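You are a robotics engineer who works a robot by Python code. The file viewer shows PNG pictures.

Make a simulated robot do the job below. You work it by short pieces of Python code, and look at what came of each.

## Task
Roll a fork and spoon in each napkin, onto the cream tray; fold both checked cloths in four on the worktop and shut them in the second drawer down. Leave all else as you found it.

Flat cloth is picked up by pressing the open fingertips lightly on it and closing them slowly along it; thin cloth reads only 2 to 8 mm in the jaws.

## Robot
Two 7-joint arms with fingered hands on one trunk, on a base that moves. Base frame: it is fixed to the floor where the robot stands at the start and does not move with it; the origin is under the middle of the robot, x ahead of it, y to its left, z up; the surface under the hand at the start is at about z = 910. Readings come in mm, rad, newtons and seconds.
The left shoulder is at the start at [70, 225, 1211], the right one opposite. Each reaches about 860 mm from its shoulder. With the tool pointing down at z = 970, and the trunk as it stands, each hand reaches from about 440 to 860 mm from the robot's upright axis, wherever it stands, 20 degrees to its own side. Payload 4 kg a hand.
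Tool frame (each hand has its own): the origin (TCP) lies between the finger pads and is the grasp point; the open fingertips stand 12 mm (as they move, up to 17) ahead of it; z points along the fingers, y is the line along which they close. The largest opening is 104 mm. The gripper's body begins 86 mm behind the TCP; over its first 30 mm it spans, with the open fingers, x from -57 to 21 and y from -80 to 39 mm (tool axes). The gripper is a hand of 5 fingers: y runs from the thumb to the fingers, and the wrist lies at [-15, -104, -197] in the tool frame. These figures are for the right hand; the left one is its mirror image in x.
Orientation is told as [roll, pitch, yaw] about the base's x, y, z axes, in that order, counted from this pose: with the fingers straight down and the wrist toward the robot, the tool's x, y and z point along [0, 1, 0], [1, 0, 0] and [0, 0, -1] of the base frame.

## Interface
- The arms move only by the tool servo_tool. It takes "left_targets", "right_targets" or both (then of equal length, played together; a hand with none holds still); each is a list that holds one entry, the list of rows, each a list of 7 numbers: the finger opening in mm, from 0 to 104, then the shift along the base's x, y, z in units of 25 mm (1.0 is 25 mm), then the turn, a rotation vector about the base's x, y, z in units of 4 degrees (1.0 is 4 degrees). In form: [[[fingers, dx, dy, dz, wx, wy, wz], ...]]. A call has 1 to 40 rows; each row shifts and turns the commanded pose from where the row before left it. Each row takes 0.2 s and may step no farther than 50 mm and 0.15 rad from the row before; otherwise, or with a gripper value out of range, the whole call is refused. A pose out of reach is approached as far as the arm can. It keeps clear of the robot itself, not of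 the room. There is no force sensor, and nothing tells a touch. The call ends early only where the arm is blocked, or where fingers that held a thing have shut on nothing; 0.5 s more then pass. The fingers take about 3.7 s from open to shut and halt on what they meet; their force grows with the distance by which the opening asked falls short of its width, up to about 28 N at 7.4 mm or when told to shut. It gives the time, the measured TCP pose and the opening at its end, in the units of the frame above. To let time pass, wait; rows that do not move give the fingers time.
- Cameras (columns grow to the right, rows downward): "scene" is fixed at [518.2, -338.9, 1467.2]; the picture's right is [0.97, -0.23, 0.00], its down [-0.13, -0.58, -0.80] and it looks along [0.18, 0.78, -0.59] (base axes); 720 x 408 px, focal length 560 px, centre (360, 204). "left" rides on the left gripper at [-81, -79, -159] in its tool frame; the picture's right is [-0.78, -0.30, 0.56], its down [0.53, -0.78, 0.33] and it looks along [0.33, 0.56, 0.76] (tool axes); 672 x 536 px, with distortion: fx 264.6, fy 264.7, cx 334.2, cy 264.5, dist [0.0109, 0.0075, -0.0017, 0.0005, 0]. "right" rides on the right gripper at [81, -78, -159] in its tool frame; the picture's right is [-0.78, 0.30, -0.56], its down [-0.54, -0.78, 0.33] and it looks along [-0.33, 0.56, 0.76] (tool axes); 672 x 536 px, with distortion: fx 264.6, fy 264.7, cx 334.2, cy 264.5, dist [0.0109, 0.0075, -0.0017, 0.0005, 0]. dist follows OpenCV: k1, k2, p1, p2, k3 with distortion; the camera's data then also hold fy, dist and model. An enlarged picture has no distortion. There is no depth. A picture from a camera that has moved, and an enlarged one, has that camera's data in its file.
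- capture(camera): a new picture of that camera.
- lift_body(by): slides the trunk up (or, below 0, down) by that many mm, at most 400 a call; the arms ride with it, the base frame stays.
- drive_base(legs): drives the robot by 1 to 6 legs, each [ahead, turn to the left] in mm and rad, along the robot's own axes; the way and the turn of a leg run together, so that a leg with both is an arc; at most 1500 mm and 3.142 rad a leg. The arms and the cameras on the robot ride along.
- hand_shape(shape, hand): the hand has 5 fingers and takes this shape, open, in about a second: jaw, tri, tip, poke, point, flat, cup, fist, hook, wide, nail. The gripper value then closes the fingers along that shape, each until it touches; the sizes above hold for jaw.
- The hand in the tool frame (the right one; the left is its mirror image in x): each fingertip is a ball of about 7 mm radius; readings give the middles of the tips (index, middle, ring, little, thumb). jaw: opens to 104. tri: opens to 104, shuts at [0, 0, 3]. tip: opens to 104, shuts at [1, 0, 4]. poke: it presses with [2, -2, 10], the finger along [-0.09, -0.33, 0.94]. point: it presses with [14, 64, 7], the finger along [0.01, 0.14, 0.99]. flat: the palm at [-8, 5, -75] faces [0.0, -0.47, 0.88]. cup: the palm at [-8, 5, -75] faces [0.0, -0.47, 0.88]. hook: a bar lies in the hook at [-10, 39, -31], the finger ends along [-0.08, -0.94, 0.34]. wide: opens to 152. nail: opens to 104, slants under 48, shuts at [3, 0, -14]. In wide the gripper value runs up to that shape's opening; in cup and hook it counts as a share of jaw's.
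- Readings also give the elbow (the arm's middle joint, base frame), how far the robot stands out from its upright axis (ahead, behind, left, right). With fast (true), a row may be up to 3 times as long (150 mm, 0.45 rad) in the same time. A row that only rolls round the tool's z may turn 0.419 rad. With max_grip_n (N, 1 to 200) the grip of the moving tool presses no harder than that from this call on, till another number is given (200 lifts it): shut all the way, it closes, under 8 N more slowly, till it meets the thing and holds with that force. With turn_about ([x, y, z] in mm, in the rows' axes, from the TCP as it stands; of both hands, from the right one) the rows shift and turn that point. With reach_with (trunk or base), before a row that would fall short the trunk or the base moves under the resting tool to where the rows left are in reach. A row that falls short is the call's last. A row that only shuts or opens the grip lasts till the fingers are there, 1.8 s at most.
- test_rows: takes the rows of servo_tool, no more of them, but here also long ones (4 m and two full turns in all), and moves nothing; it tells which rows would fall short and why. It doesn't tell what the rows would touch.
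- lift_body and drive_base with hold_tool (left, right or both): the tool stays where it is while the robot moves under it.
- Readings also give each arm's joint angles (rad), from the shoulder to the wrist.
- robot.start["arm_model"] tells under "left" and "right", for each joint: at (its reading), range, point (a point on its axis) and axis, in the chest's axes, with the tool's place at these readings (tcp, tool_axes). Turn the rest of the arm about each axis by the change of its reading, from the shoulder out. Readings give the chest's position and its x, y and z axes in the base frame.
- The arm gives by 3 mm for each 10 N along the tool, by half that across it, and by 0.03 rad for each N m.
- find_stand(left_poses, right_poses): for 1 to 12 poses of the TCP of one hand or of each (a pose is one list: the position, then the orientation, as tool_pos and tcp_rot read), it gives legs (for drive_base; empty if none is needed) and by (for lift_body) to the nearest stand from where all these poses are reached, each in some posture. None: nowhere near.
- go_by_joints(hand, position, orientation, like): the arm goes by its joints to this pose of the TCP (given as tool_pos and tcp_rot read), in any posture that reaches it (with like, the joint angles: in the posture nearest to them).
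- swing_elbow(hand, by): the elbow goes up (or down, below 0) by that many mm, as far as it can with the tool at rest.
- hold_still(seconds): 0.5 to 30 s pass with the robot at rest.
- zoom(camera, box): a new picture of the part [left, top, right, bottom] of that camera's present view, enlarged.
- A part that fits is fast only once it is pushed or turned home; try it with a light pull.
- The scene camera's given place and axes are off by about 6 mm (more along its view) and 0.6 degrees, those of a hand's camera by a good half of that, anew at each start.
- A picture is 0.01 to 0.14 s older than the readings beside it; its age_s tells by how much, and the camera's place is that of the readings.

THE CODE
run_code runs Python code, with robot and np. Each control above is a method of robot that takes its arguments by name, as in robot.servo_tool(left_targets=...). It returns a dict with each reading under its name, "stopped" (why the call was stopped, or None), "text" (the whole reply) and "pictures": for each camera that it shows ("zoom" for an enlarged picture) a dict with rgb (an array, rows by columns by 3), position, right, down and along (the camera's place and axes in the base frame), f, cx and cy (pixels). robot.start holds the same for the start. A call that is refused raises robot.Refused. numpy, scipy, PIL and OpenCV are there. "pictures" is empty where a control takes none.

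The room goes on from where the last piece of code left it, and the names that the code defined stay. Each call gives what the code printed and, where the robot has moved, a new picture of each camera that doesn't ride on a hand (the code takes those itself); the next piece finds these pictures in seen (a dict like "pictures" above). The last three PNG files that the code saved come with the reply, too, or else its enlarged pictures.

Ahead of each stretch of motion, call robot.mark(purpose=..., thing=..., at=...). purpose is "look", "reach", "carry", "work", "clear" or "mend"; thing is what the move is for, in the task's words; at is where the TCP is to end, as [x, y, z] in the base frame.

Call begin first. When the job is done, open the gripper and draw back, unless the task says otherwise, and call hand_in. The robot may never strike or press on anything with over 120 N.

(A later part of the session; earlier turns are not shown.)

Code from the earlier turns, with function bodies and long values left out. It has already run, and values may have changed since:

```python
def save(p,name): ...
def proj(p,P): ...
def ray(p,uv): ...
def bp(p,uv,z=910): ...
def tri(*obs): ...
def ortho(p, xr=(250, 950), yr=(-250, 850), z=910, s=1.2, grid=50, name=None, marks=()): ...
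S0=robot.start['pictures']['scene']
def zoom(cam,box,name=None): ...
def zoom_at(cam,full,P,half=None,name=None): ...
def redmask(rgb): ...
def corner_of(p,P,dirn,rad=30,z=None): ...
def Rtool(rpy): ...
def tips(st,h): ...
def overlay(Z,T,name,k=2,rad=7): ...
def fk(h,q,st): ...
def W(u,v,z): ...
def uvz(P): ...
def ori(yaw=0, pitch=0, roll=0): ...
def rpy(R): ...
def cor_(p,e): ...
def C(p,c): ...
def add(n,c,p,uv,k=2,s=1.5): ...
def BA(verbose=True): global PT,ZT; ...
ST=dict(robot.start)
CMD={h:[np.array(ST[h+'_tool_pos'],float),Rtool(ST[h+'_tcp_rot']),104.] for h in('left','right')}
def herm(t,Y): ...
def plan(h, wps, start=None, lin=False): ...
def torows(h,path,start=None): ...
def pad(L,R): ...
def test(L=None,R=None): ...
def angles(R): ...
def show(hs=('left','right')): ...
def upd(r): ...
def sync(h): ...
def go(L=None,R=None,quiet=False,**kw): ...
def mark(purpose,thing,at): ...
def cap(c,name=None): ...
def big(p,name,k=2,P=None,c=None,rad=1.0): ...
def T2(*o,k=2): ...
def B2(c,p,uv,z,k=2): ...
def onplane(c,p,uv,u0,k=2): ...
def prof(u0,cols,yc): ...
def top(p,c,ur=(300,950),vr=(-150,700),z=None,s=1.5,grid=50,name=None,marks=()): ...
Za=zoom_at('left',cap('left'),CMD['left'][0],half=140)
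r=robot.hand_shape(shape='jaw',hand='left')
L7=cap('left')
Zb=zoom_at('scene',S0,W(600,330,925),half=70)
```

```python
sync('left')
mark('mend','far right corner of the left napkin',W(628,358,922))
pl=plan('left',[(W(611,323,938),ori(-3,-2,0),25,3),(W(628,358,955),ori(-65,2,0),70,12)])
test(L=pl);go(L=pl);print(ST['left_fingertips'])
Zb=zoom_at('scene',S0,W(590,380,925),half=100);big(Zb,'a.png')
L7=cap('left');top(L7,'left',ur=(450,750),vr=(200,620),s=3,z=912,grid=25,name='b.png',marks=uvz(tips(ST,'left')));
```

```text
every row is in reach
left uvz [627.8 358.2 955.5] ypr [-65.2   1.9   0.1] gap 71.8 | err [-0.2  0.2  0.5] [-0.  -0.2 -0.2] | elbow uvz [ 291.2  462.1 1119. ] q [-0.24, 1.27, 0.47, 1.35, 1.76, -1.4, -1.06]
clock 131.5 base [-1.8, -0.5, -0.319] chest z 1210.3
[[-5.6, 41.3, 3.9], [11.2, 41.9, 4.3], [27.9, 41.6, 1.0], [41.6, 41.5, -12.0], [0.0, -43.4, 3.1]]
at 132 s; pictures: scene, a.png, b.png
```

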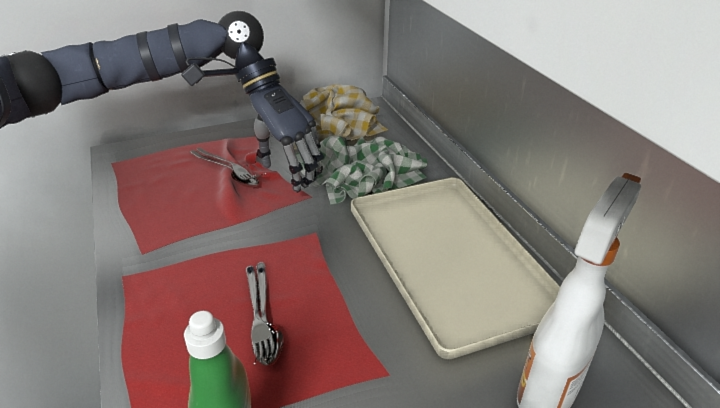

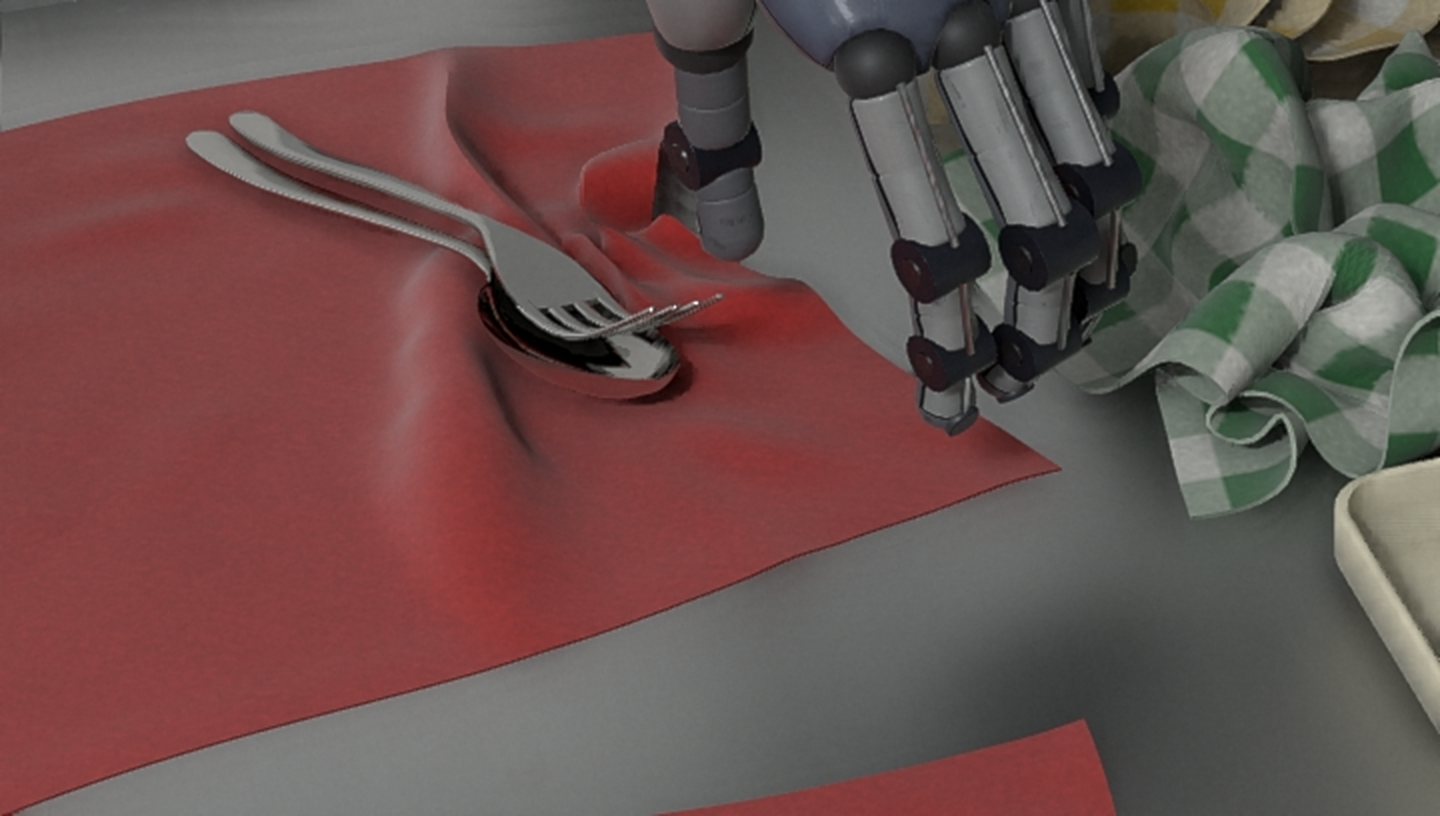

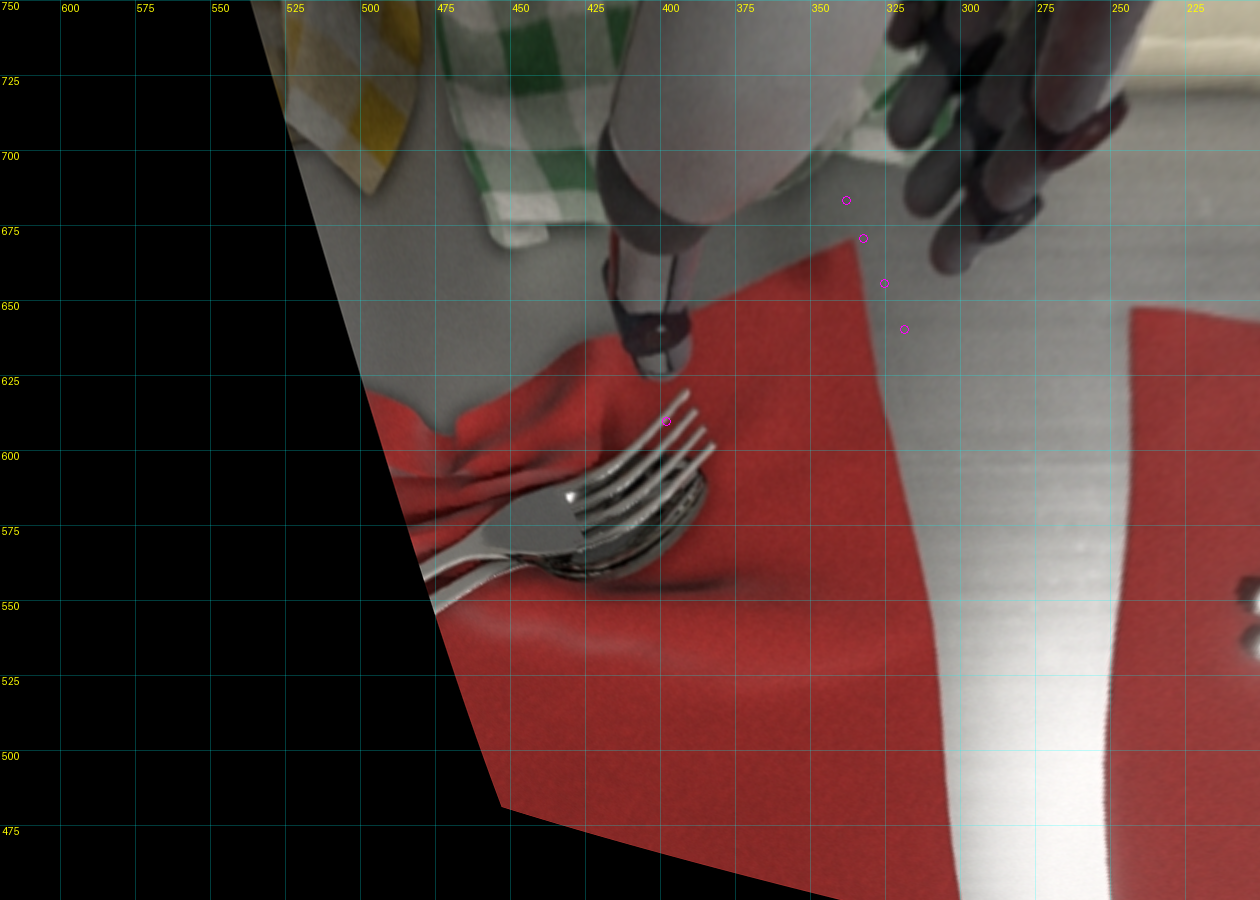

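```python
Zb=zoom_at('scene',S0,W(520,420,915),half=125);big(Zb,'a.png')
top(Zb,'scene',ur=(325,720),vr=(220,660),s=2.8,z=912,grid=25,name='b.png');
Zc_=zoom_at('scene',S0,W(570,470,915),half=60);big(Zc_,'c.png')
```

```text
at 132 s; pictures: a.png, b.png, c.png
```

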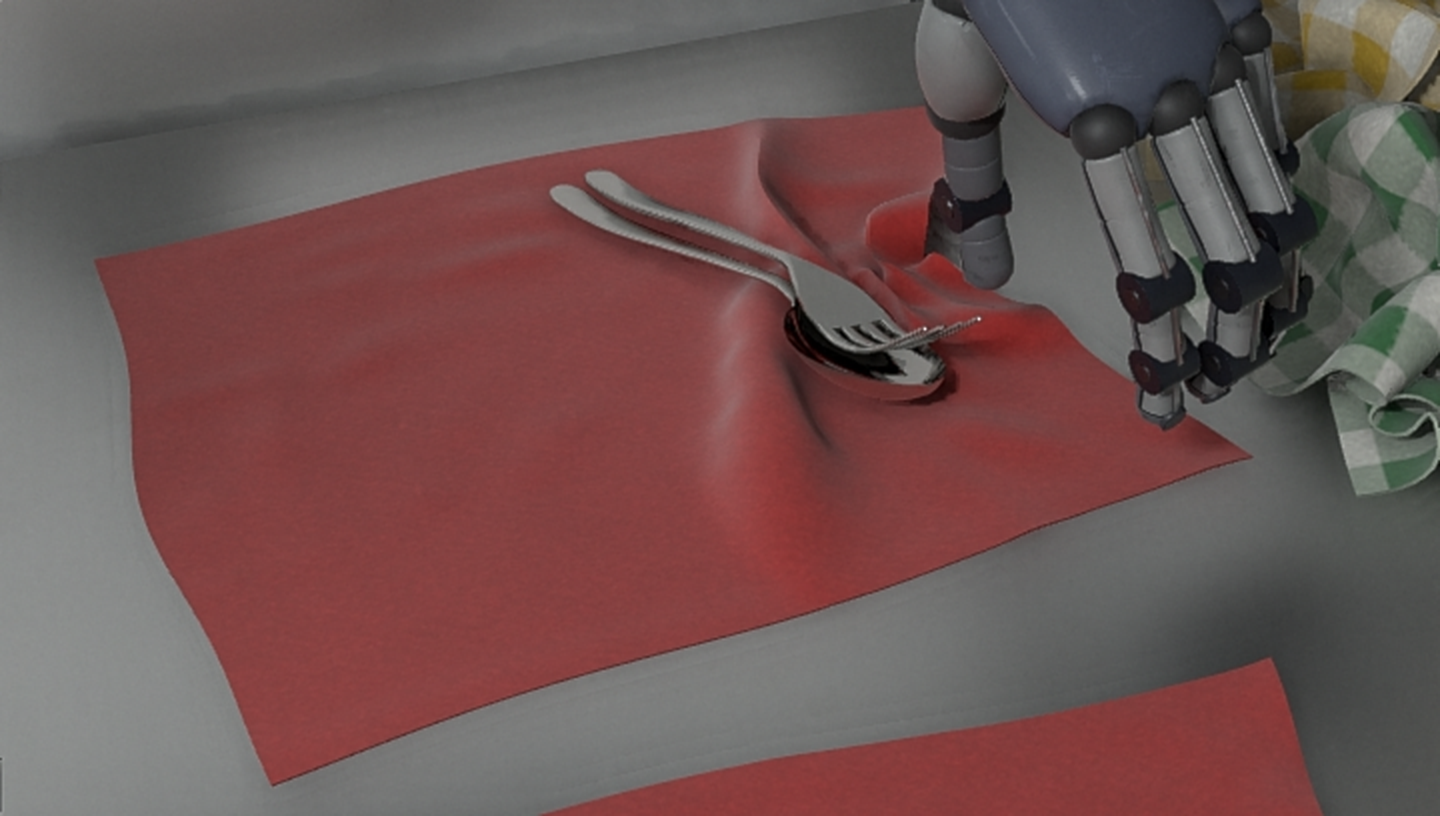

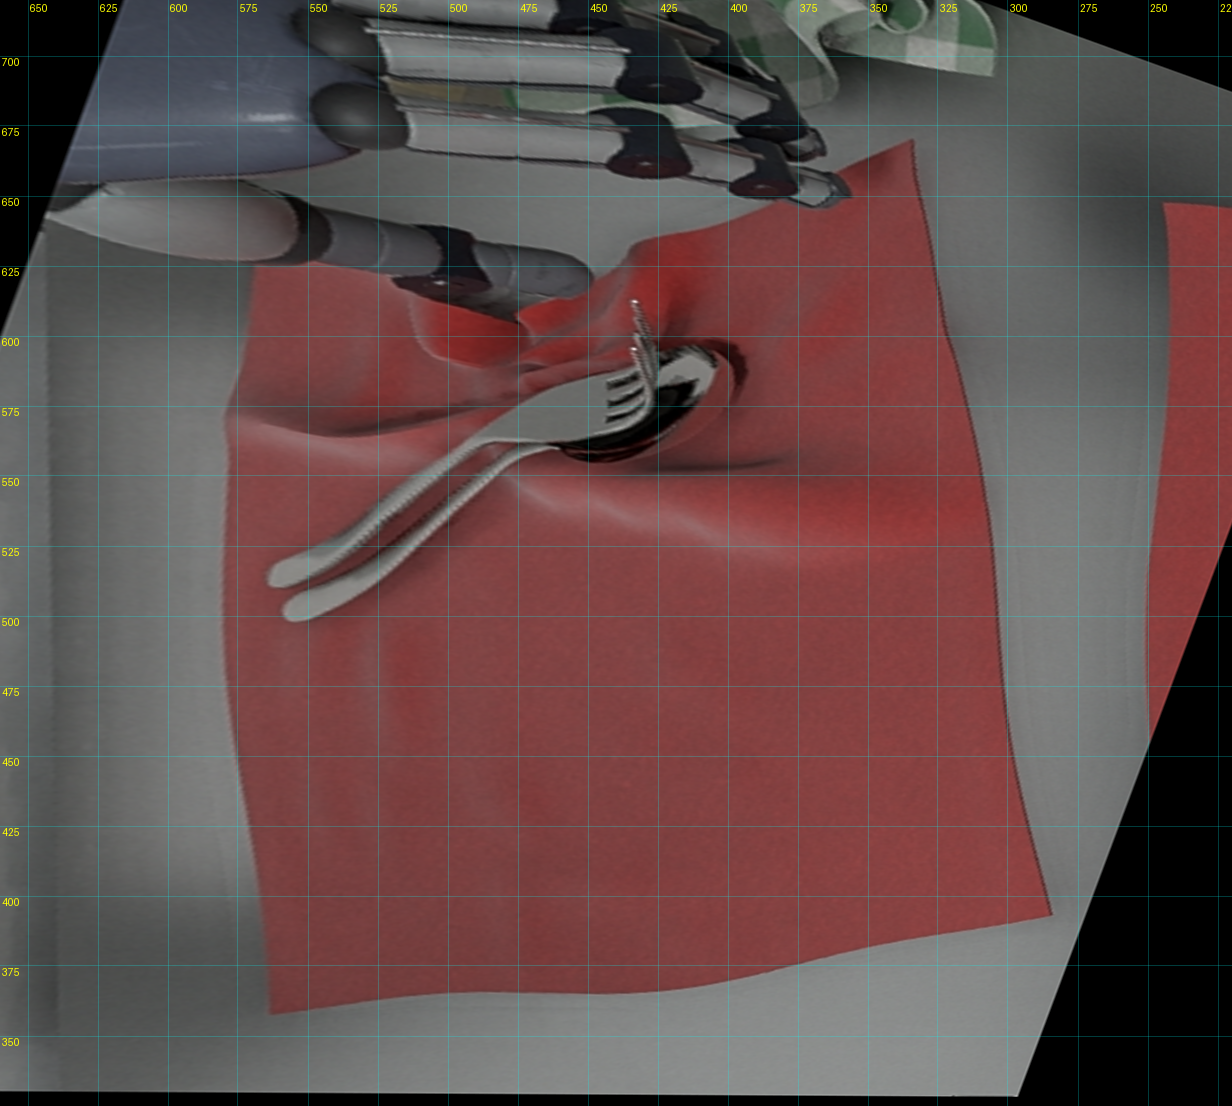

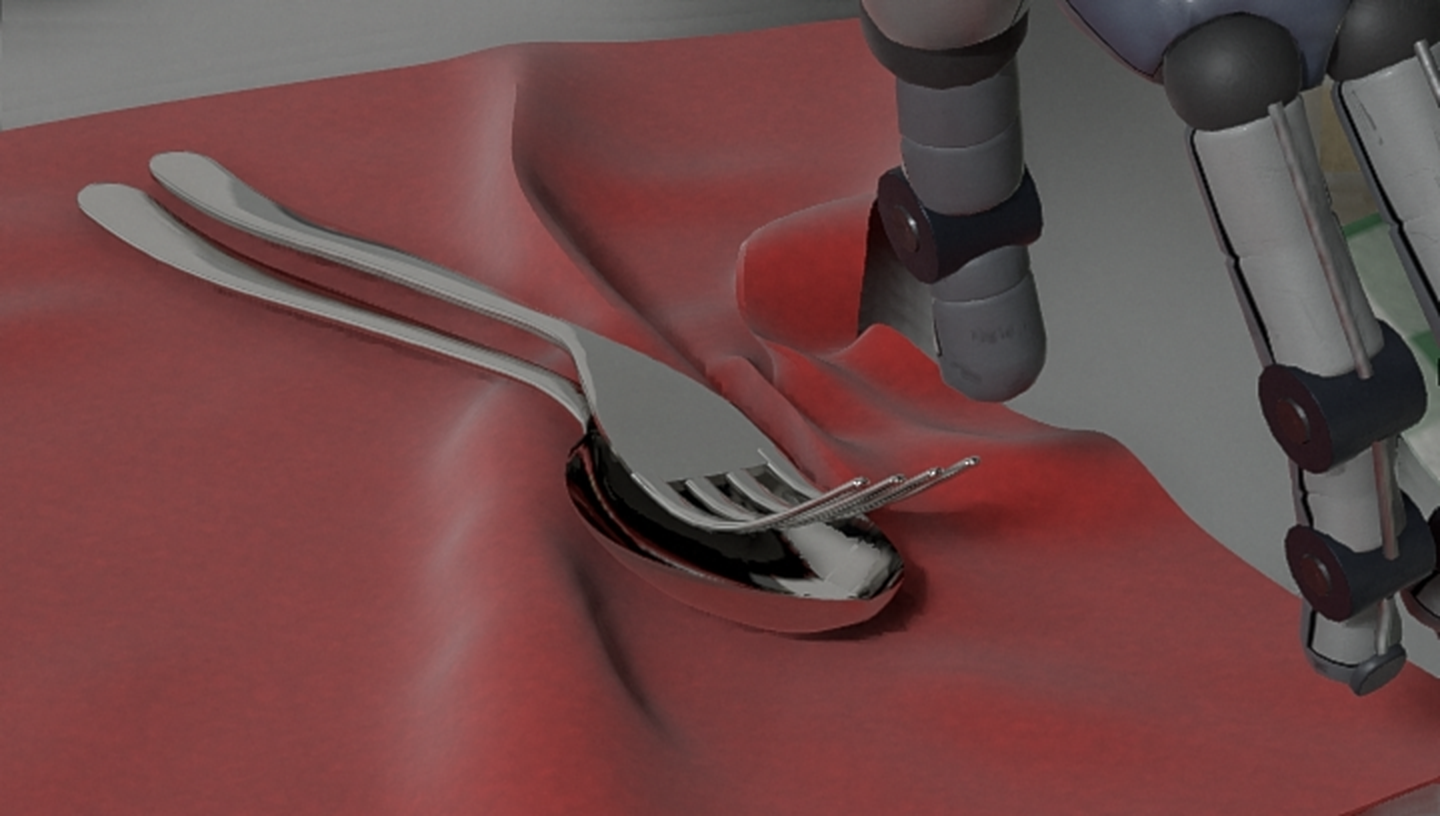

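```python
def armpts(P,R,h='left'):
    s=-1 if h=='left' else 1
    return dict(wrist=uvz(P+R@np.array([-15*s,-104,-197])),cam=uvz(P+R@np.array([81*s,-78,-159])))
pl=plan('left',[(W(626,385,975),ori(-63,4,0),62,4),(W(607,482,965),ori(-60,8,0),38,6)])
print(armpts(*pl[-1][:2]));test(L=pl)
mark('reach','far edge of the left napkin',W(606,484,925))
go(L=pl)
L8=cap('left');Za=zoom_at('left',L8,W(590,470,925),half=150);big(Za,'a.png')
Zb=zoom_at('scene',S0,W(590,480,925),half=60);big(Zb,'b.png')
```

```text
{'wrist': array([ 582.2,  554.9, 1174.6]), 'cam': array([ 509.3,  489.2, 1133.3])}
every row is in reach
left uvz [606.6 482.2 965.8] ypr [-60.3   7.6   0.1] gap 35.4 | err [-0.4  0.2  0.8] [-0.2 -0.3 -0.3] | elbow uvz [ 285.9  468.9 1132. ] q [-0.34, 1.3, 0.7, 1.07, 1.66, -1.57, -1.24]
clock 134.0 base [-1.8, -0.5, -0.319] chest z 1210.3
at 134 s; pictures: scene, a.png, b.png
```

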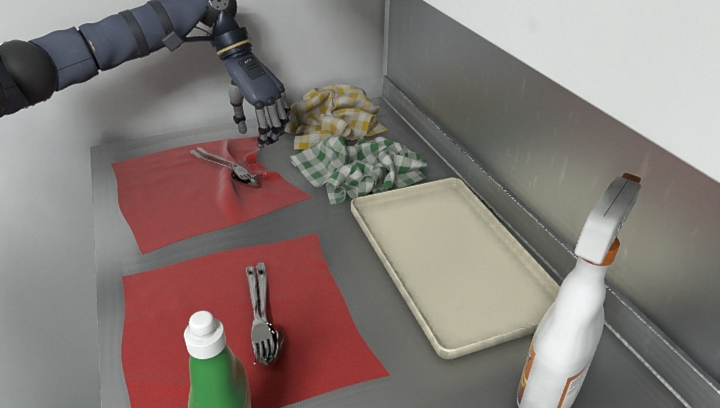

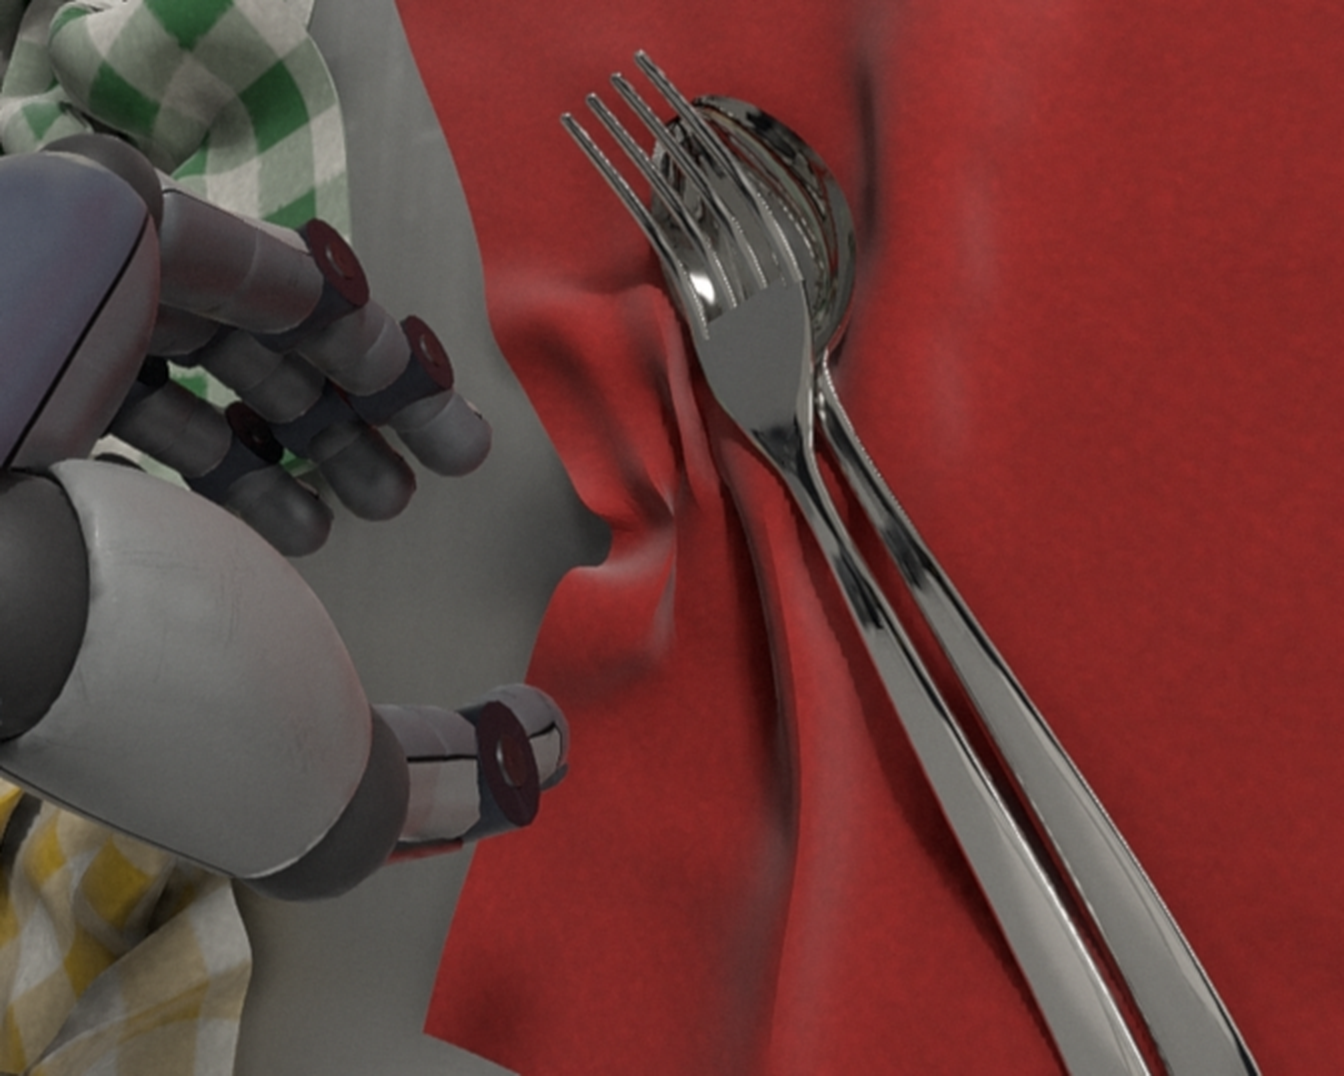

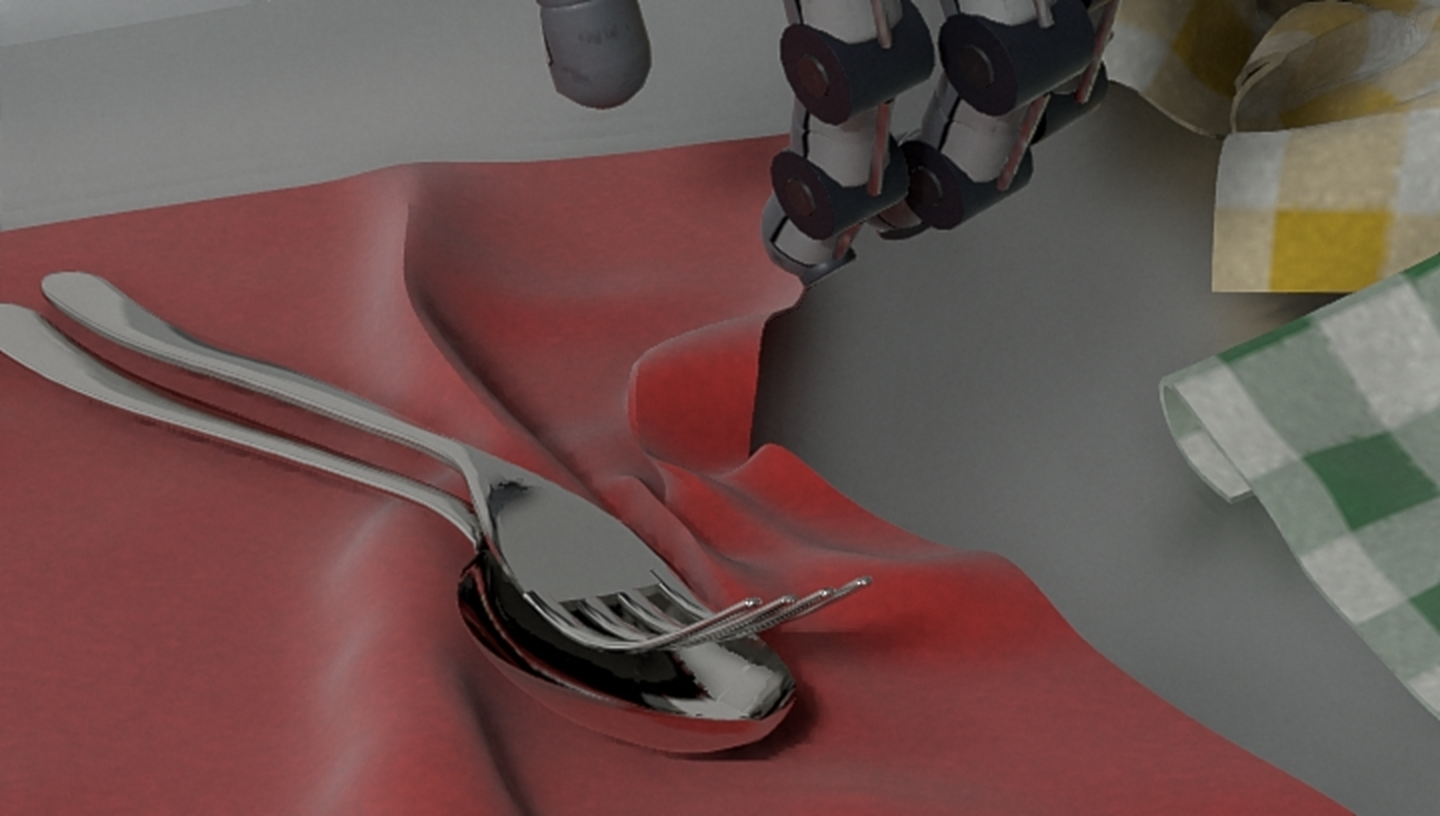

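```python
for n,a,b in (('top edge',(568,570),(765,320)),('valley',(610,535),(750,470)),('bump',(585,510),(770,445)),('inner',(670,552),(638,362)),('arch1',(490,305),(1000,555)),('tine far',(565,117),(868,580)),('tine near',(640,53),(757,600)),('neck',(797,460),(462,450))):
    print(n,T2(('left',Za,a),('scene',Zb,b)))
print(B2('left',Za,(520,700),912),B2('left',Za,(425,1032),912))
```

```text
top edge (array([607.2, 478.1, 931.1]), array([2.6, 2.6]))
valley (array([603.7, 469.4, 912.4]), array([0.7, 0.7]))
bump (array([606.5, 465.2, 918.8]), array([0.7, 0.7]))
inner (array([587. , 474.1, 930.6]), array([2.3, 2.3]))
arch1 (array([630.8, 421.4, 920.2]), array([0.4, 0.4]))
tine far (array([605.3, 390.8, 940.3]), array([0., 0.]))
tine near (array([588.1, 383.2, 945.5]), array([0.3, 0.3]))
neck (array([560.6, 458. , 932.3]), array([0.9, 0.9]))
[622.9 503.1 912. ] [639.9 568.1 912. ]
at 134 s; pictures: none, as the robot has not moved
```

```python
go(L=plan('left',[(W(599,479,945),ori(-75,4,0),34,4),(W(599,479,925),None,34,3)]));print(uvz(tips(ST,'left'))[[0,1,4]])
mark('work','pinch the far edge of the left napkin',W(599,478,924))
go(L=plan('left',[(W(599,477,923.8),ori(-75,1,0),0,7),(None,None,0,2)],lin=True),max_grip_n=12);print(ST['left_fingertips'])
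Za=zoom_at('left',cap('left'),W(599,477,925),half=90);big(Za,'a.png')
Zb=zoom_at('scene',S0,W(590,480,925),half=60);big(Zb,'b.png')
```

```text
left uvz [598.8 478.6 925.6] ypr [-75.    3.9  -0.1] gap 33.6 | err [-0.2 -0.4  0.6] [-0.1  0.1  0. ] | elbow uvz [ 298.3  462.3 1129. ] q [-0.2, 1.3, 0.44, 0.92, 1.8, -1.61, -1.58]
clock 135.7 base [-1.8, -0.5, -0.319] chest z 1210.3
[[599.7 454.4 919.8]
 [615.3 459.6 920.1]
 [591.7 502.9 924.1]]
left uvz [598.4 476.7 924.2] ypr [-75.    1.1  -0.1] gap 9.9 | err [-0.6 -0.3  0.4] [0.  0.1 0. ] | elbow uvz [ 299.2  461.1 1125. ] q [-0.17, 1.29, 0.43, 0.89, 1.82, -1.62, -1.61]
clock 138.0 base [-1.8, -0.5, -0.319] chest z 1210.3
[[-6.1, 9.9, 2.9], [10.6, 9.5, 2.3], [27.5, 7.6, -0.3], [42.8, 10.6, -12.3], [-1.4, -2.9, 0.1]]
at 138 s; pictures: scene, a.png, b.png
```

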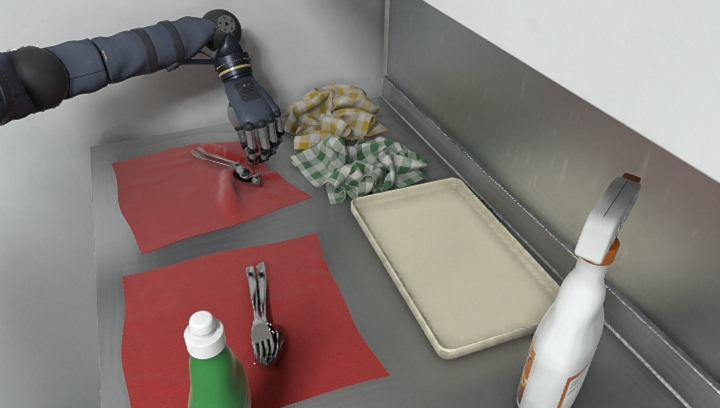

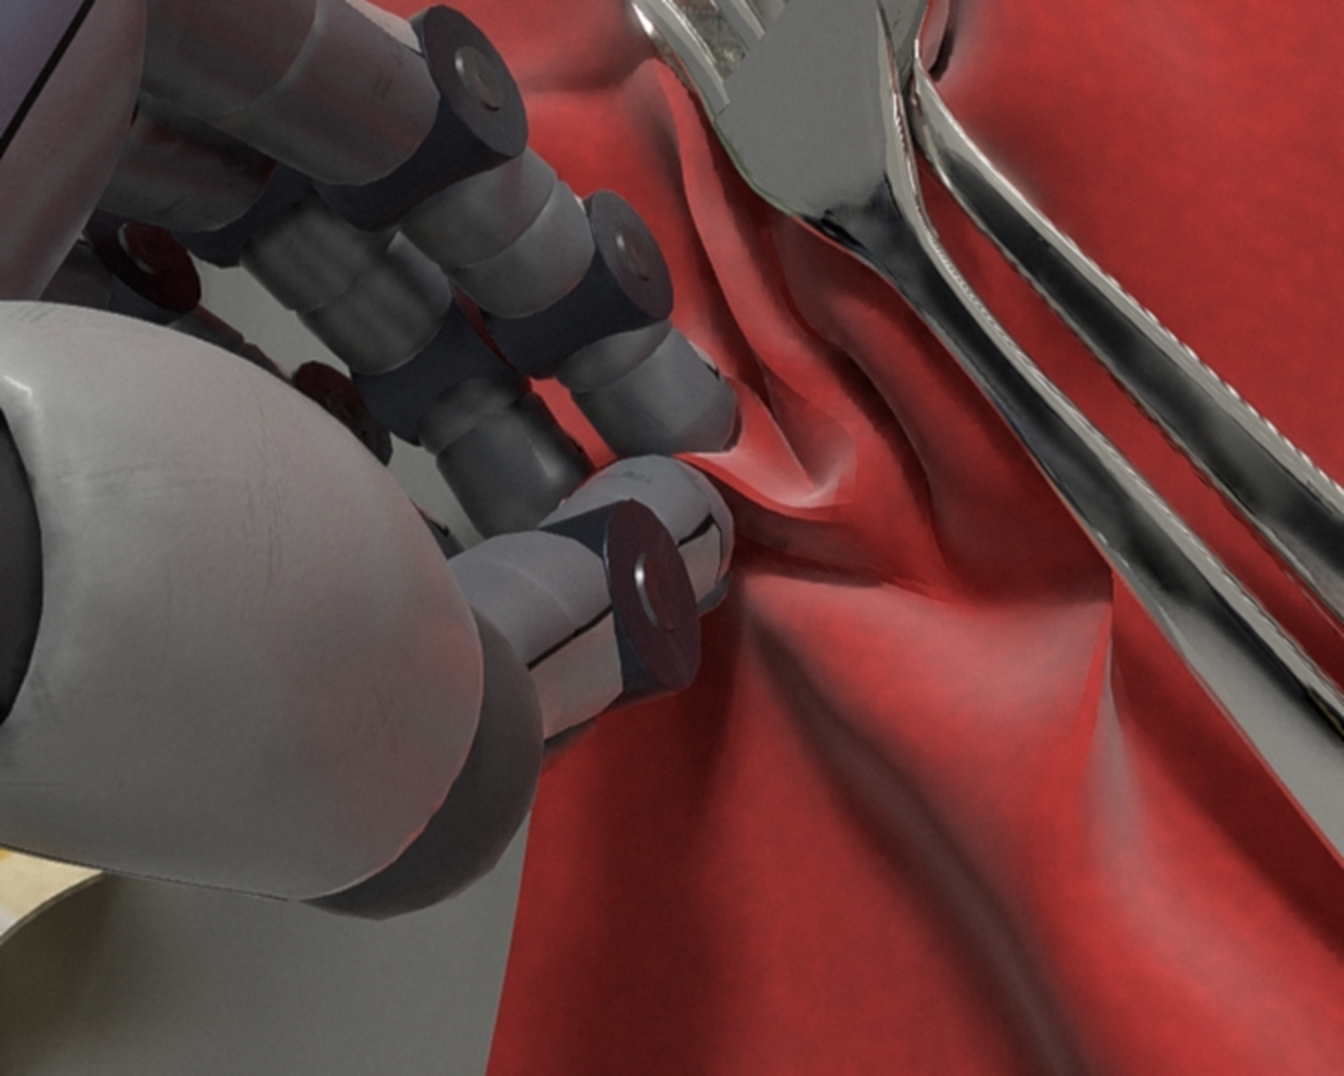

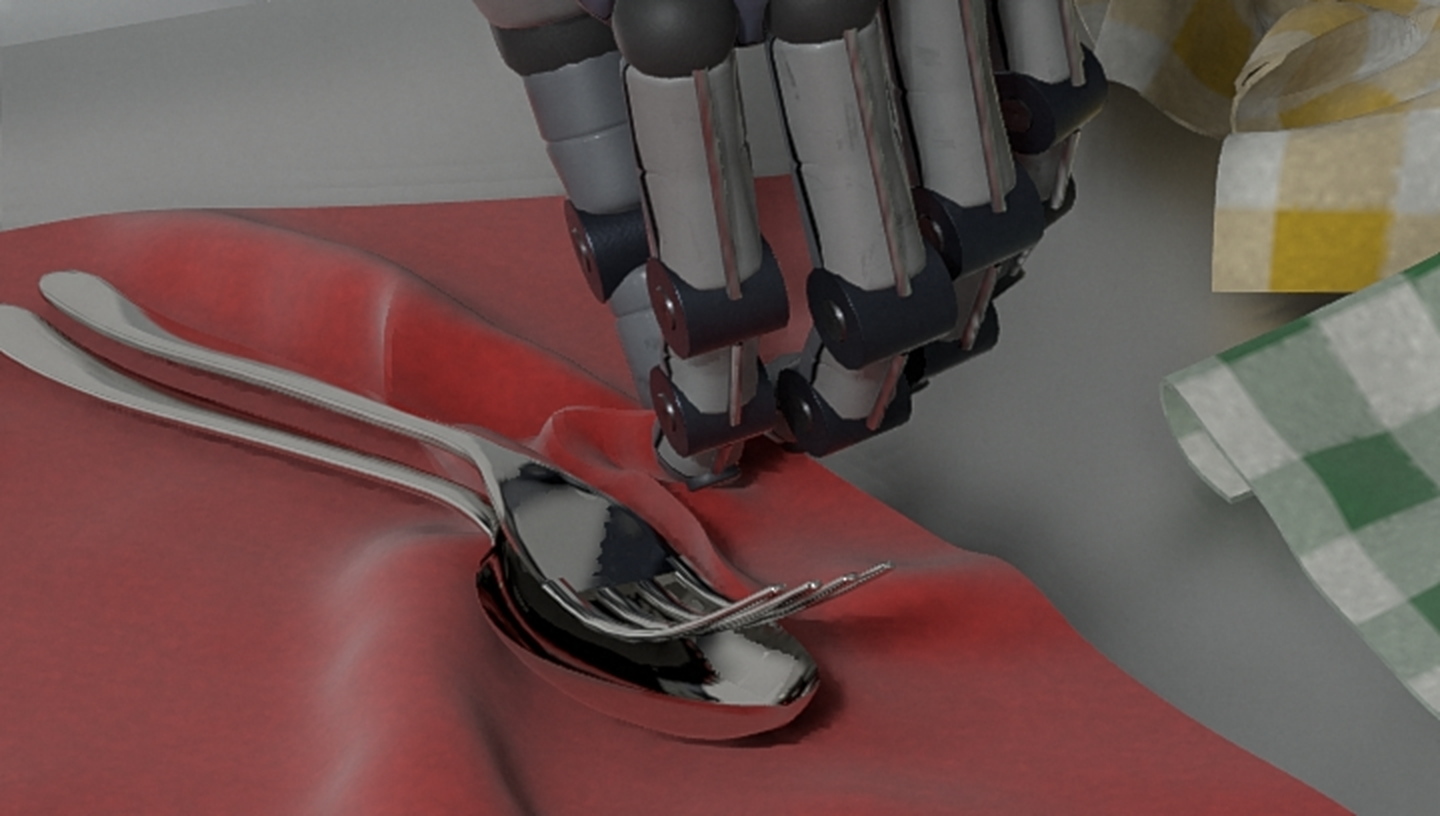

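```python
mark('work','fold the left napkin over the cutlery',W(500,465,950))
go(L=plan('left',[(W(602,474,955),None,0,4),(W(585,468,995),ori(-70,0,0),0,5)]));print(ST['left_fingertips'])
Za=cap('left');big(Za,'a.png')
Zb=zoom_at('scene',S0,W(560,450,935),half=90);big(Zb,'b.png')
```

```text
left uvz [584.2 467.8 995.4] ypr [-70.3   0.   -0.1] gap 3.7 | err [-0.8 -0.2  0.4] [-0.1  0.1 -0.3] | elbow uvz [ 278.   468.9 1122. ] q [-0.35, 1.25, 0.85, 1.1, 1.73, -1.74, -1.37]
clock 140.2 base [-1.8, -0.5, -0.319] chest z 1210.5
[[-5.1, 8.7, 3.6], [10.8, 7.7, 2.0], [28.7, 3.6, -0.1], [42.3, 6.2, -12.0], [-0.3, -2.8, 1.0]]
at 140 s; pictures: scene, a.png, b.png
```

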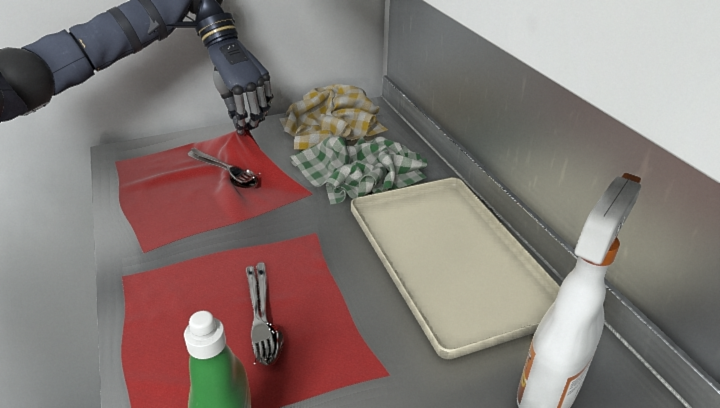

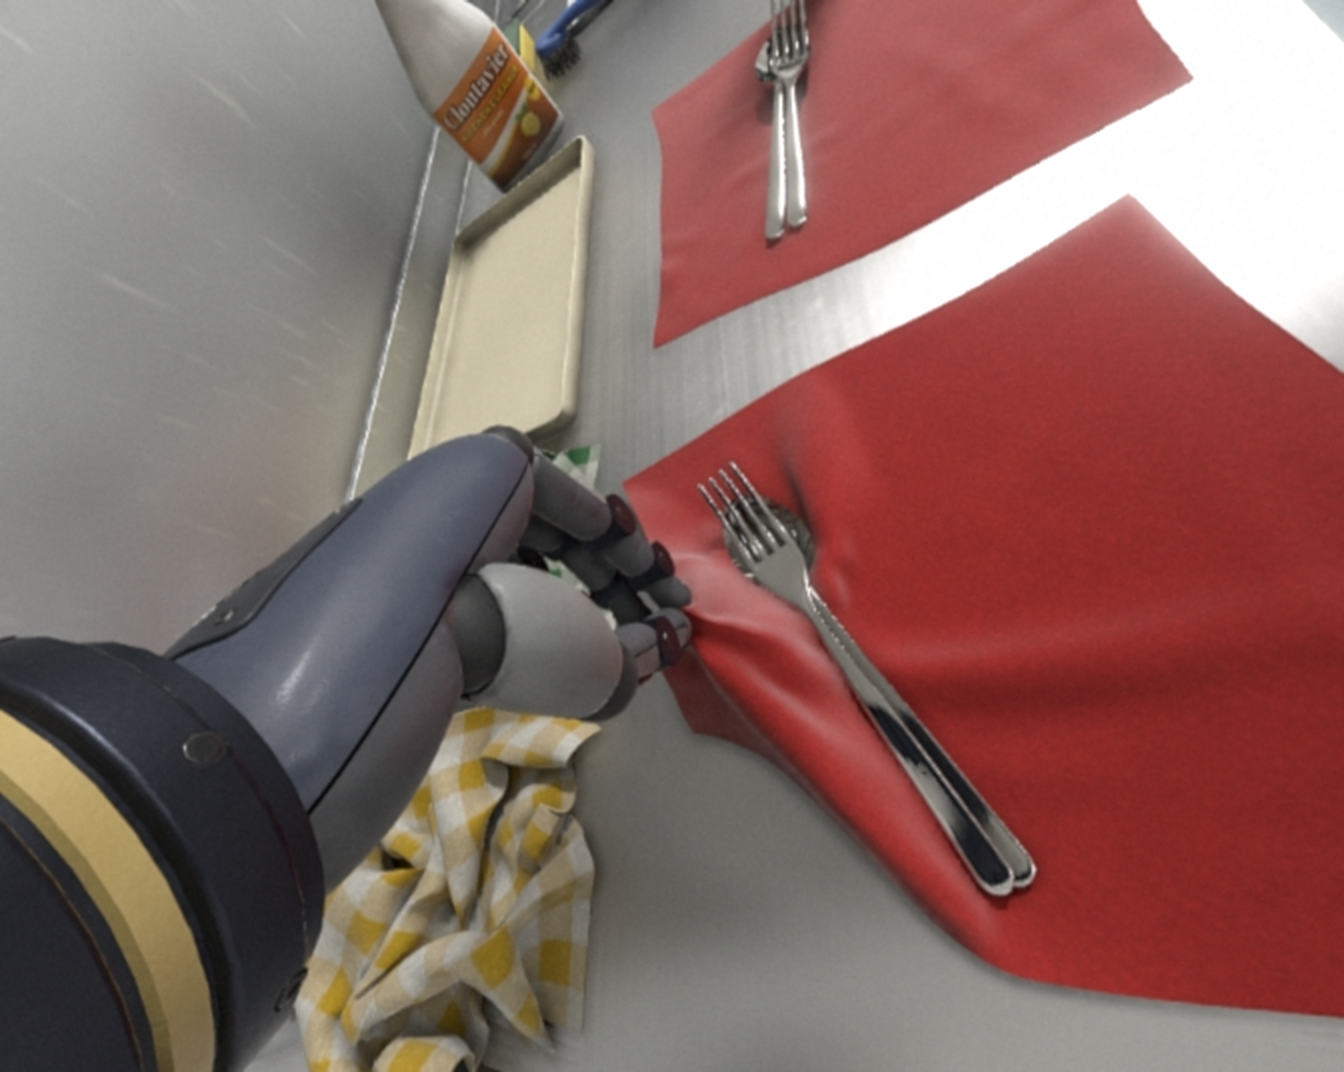

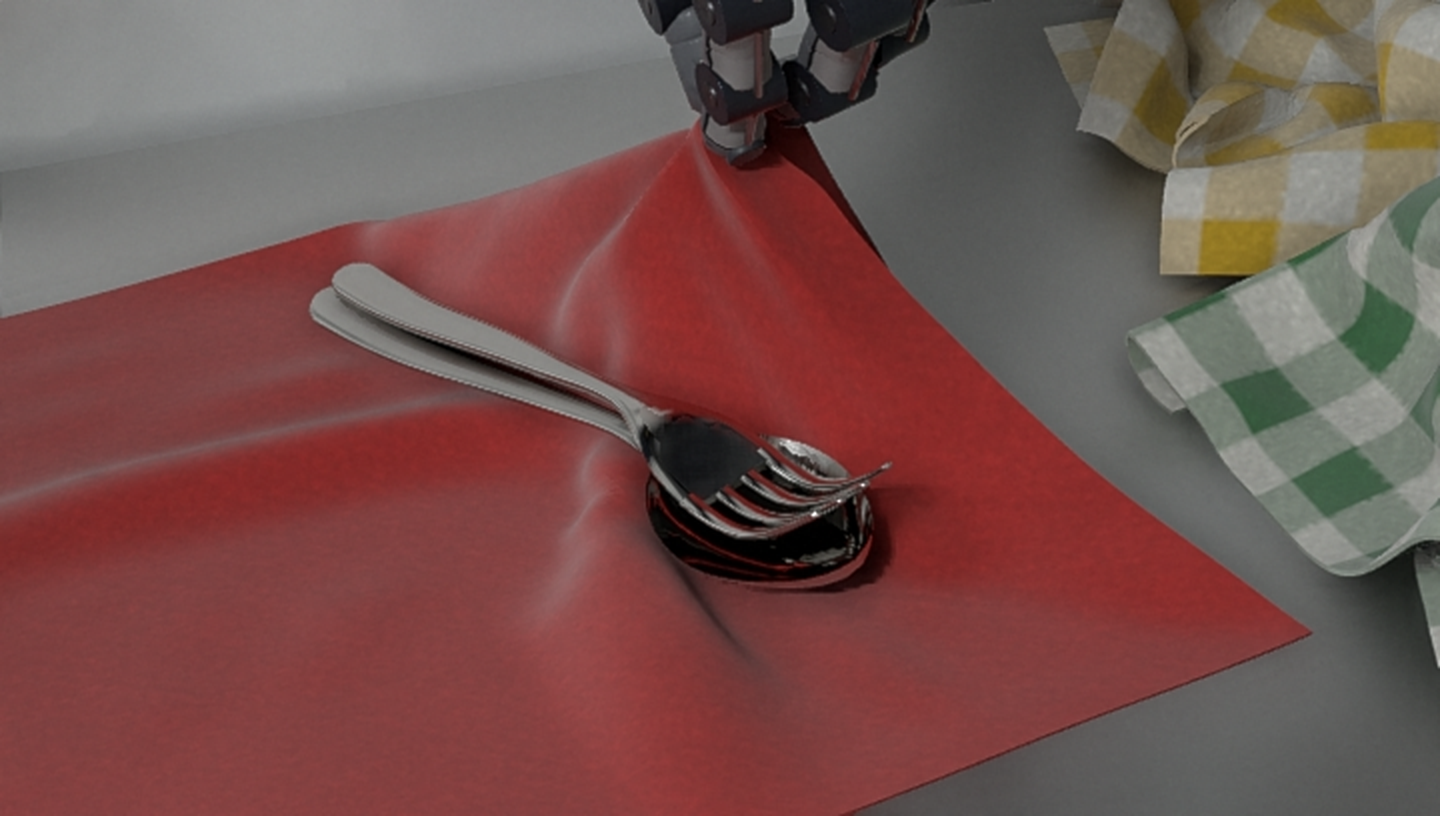

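```python
pl=plan('left',[(W(550,464,997),ori(-66,0,-5),0,4),(W(514,451,972),ori(-62,0,-10),0,4),(W(497,443,932),ori(-62,0,-12),0,5)])
print(armpts(*pl[-1][:2]));test(L=pl)
go(L=pl)
Za=cap('left');big(Za,'a.png')
Zb=zoom_at('scene',S0,W(540,440,925),half=100);big(Zb,'b.png')
```

```text
{'wrist': array([ 497.3,  560.9, 1121.6]), 'cam': array([ 419.6,  490.2, 1104.4])}
every row is in reach
left uvz [496.3 442.9 933.4] ypr [-62.1  -0.1 -11.6] gap 1.8 | err [-0.7 -0.1  1.4] [ 0.2 -0.4 -0.1] | elbow uvz [ 202.7  471.3 1073. ] q [-0.63, 1.0, 1.04, 1.38, 1.74, -1.73, -1.13]
clock 143.5 base [-1.8, -0.5, -0.319] chest z 1210.0
at 144 s; pictures: scene, a.png, b.png
```

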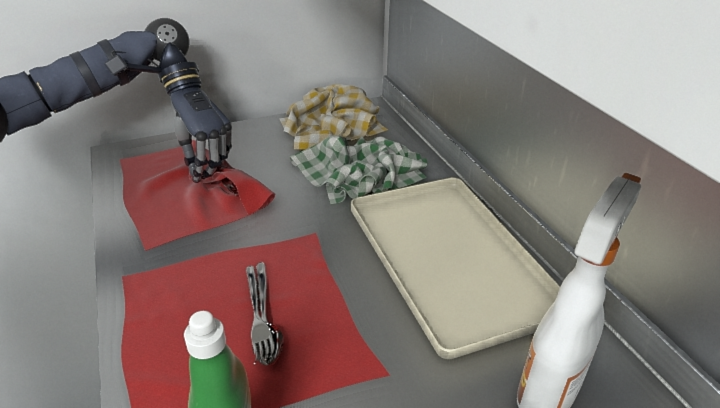

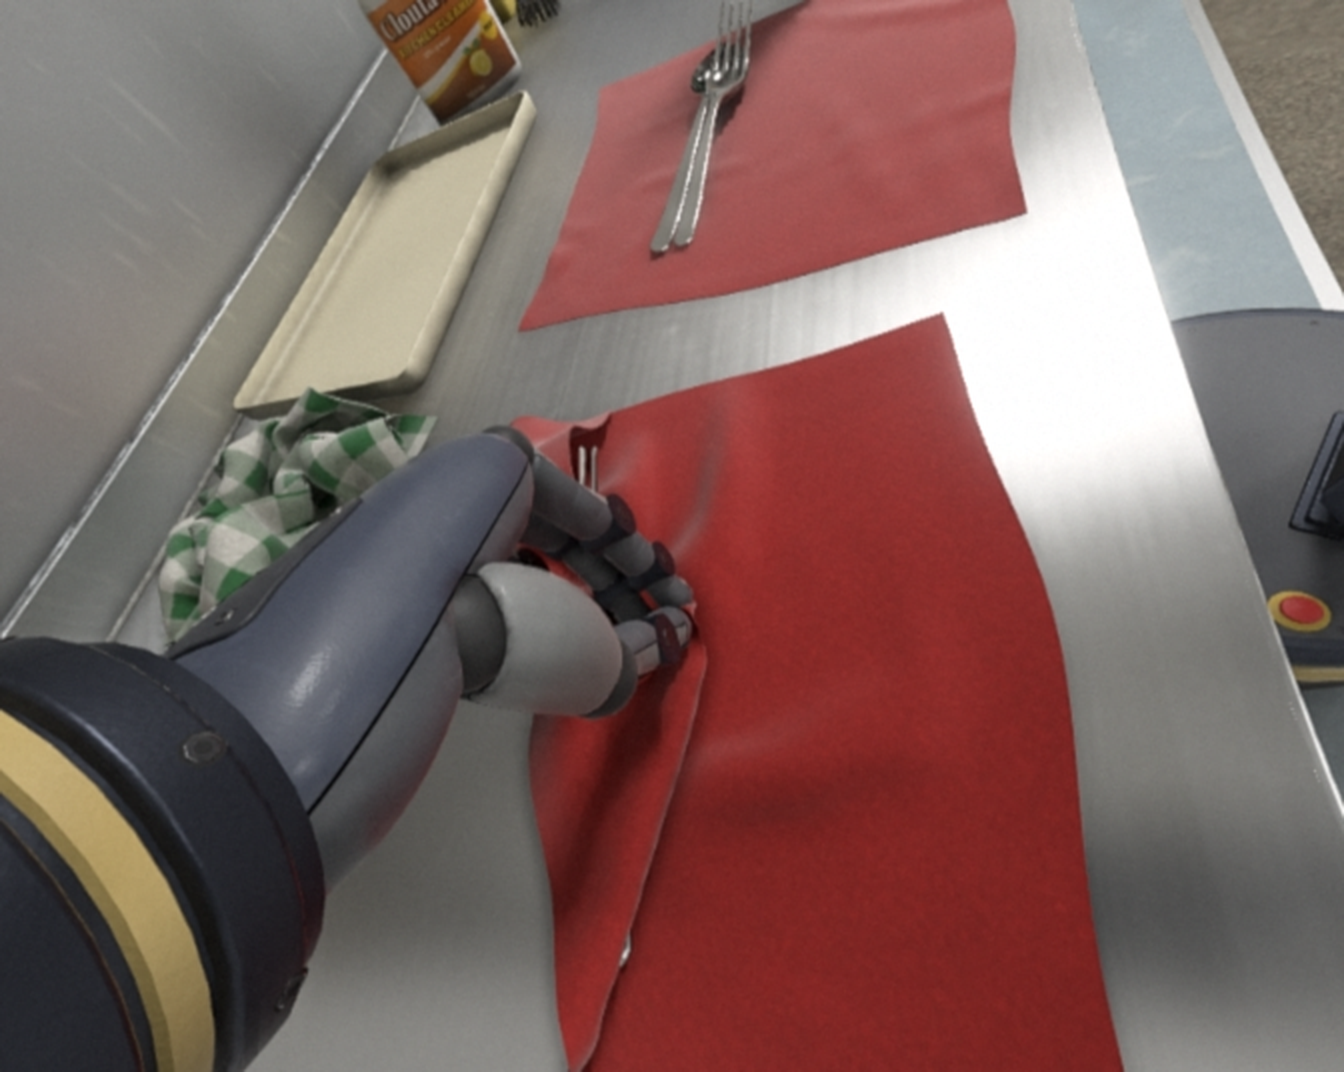

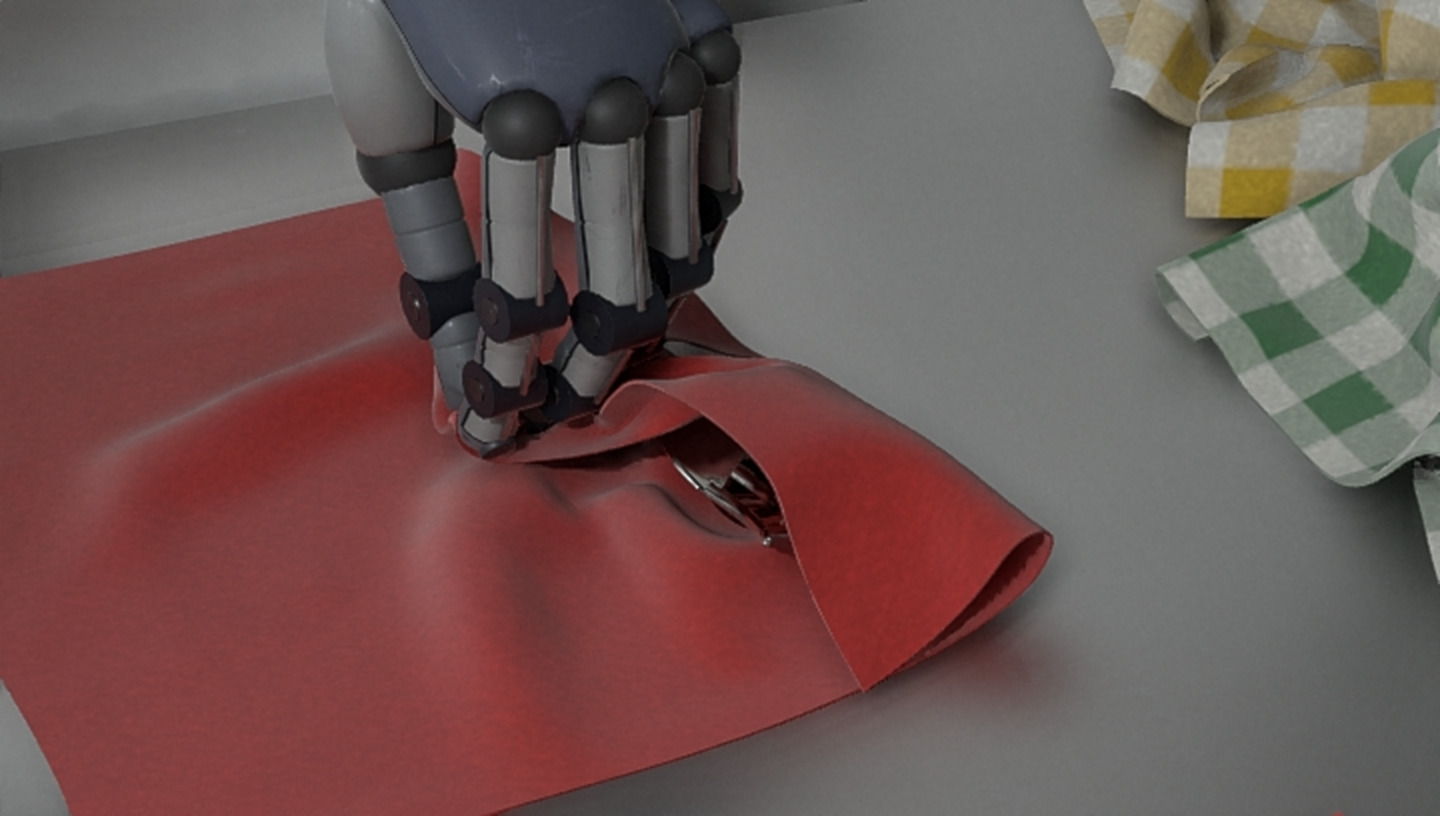

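```python
mark('clear','flap of the left napkin',W(500,445,975))
sync('left')
go(L=plan('left',[(W(495,442,929),None,20,1)],lin=True),quiet=True)
pl=plan('left',[(W(492,441,962),ori(-58,0,-8),22,4),(W(525,462,985),ori(15,10,0),50,14)])
test(L=pl)
mark('reach','bundle in the left napkin',W(535,462,930))
go(L=pl)
L9=cap('left');big(L9,'a.png')
Zb=zoom_at('scene',S0,W(520,440,925),half=110);big(Zb,'b.png')
top(L9,'left',ur=(400,680),vr=(250,620),s=3,z=920,grid=25,name='c.png');
```

```text
every row is in reach
left uvz [525.1 461.7 983.9] ypr [15.  10.  -0.4] gap 48.8 | err [ 0.1 -0.3 -1.1] [-0.4 -0.1  0.1] | elbow uvz [ 169.8  474.5 1074. ] q [-0.76, 0.93, 1.2, 1.87, 1.04, -1.56, 0.35]
clock 148.7 base [-1.8, -0.5, -0.319] chest z 1210.7
at 149 s; pictures: scene, a.png, b.png, c.png
```

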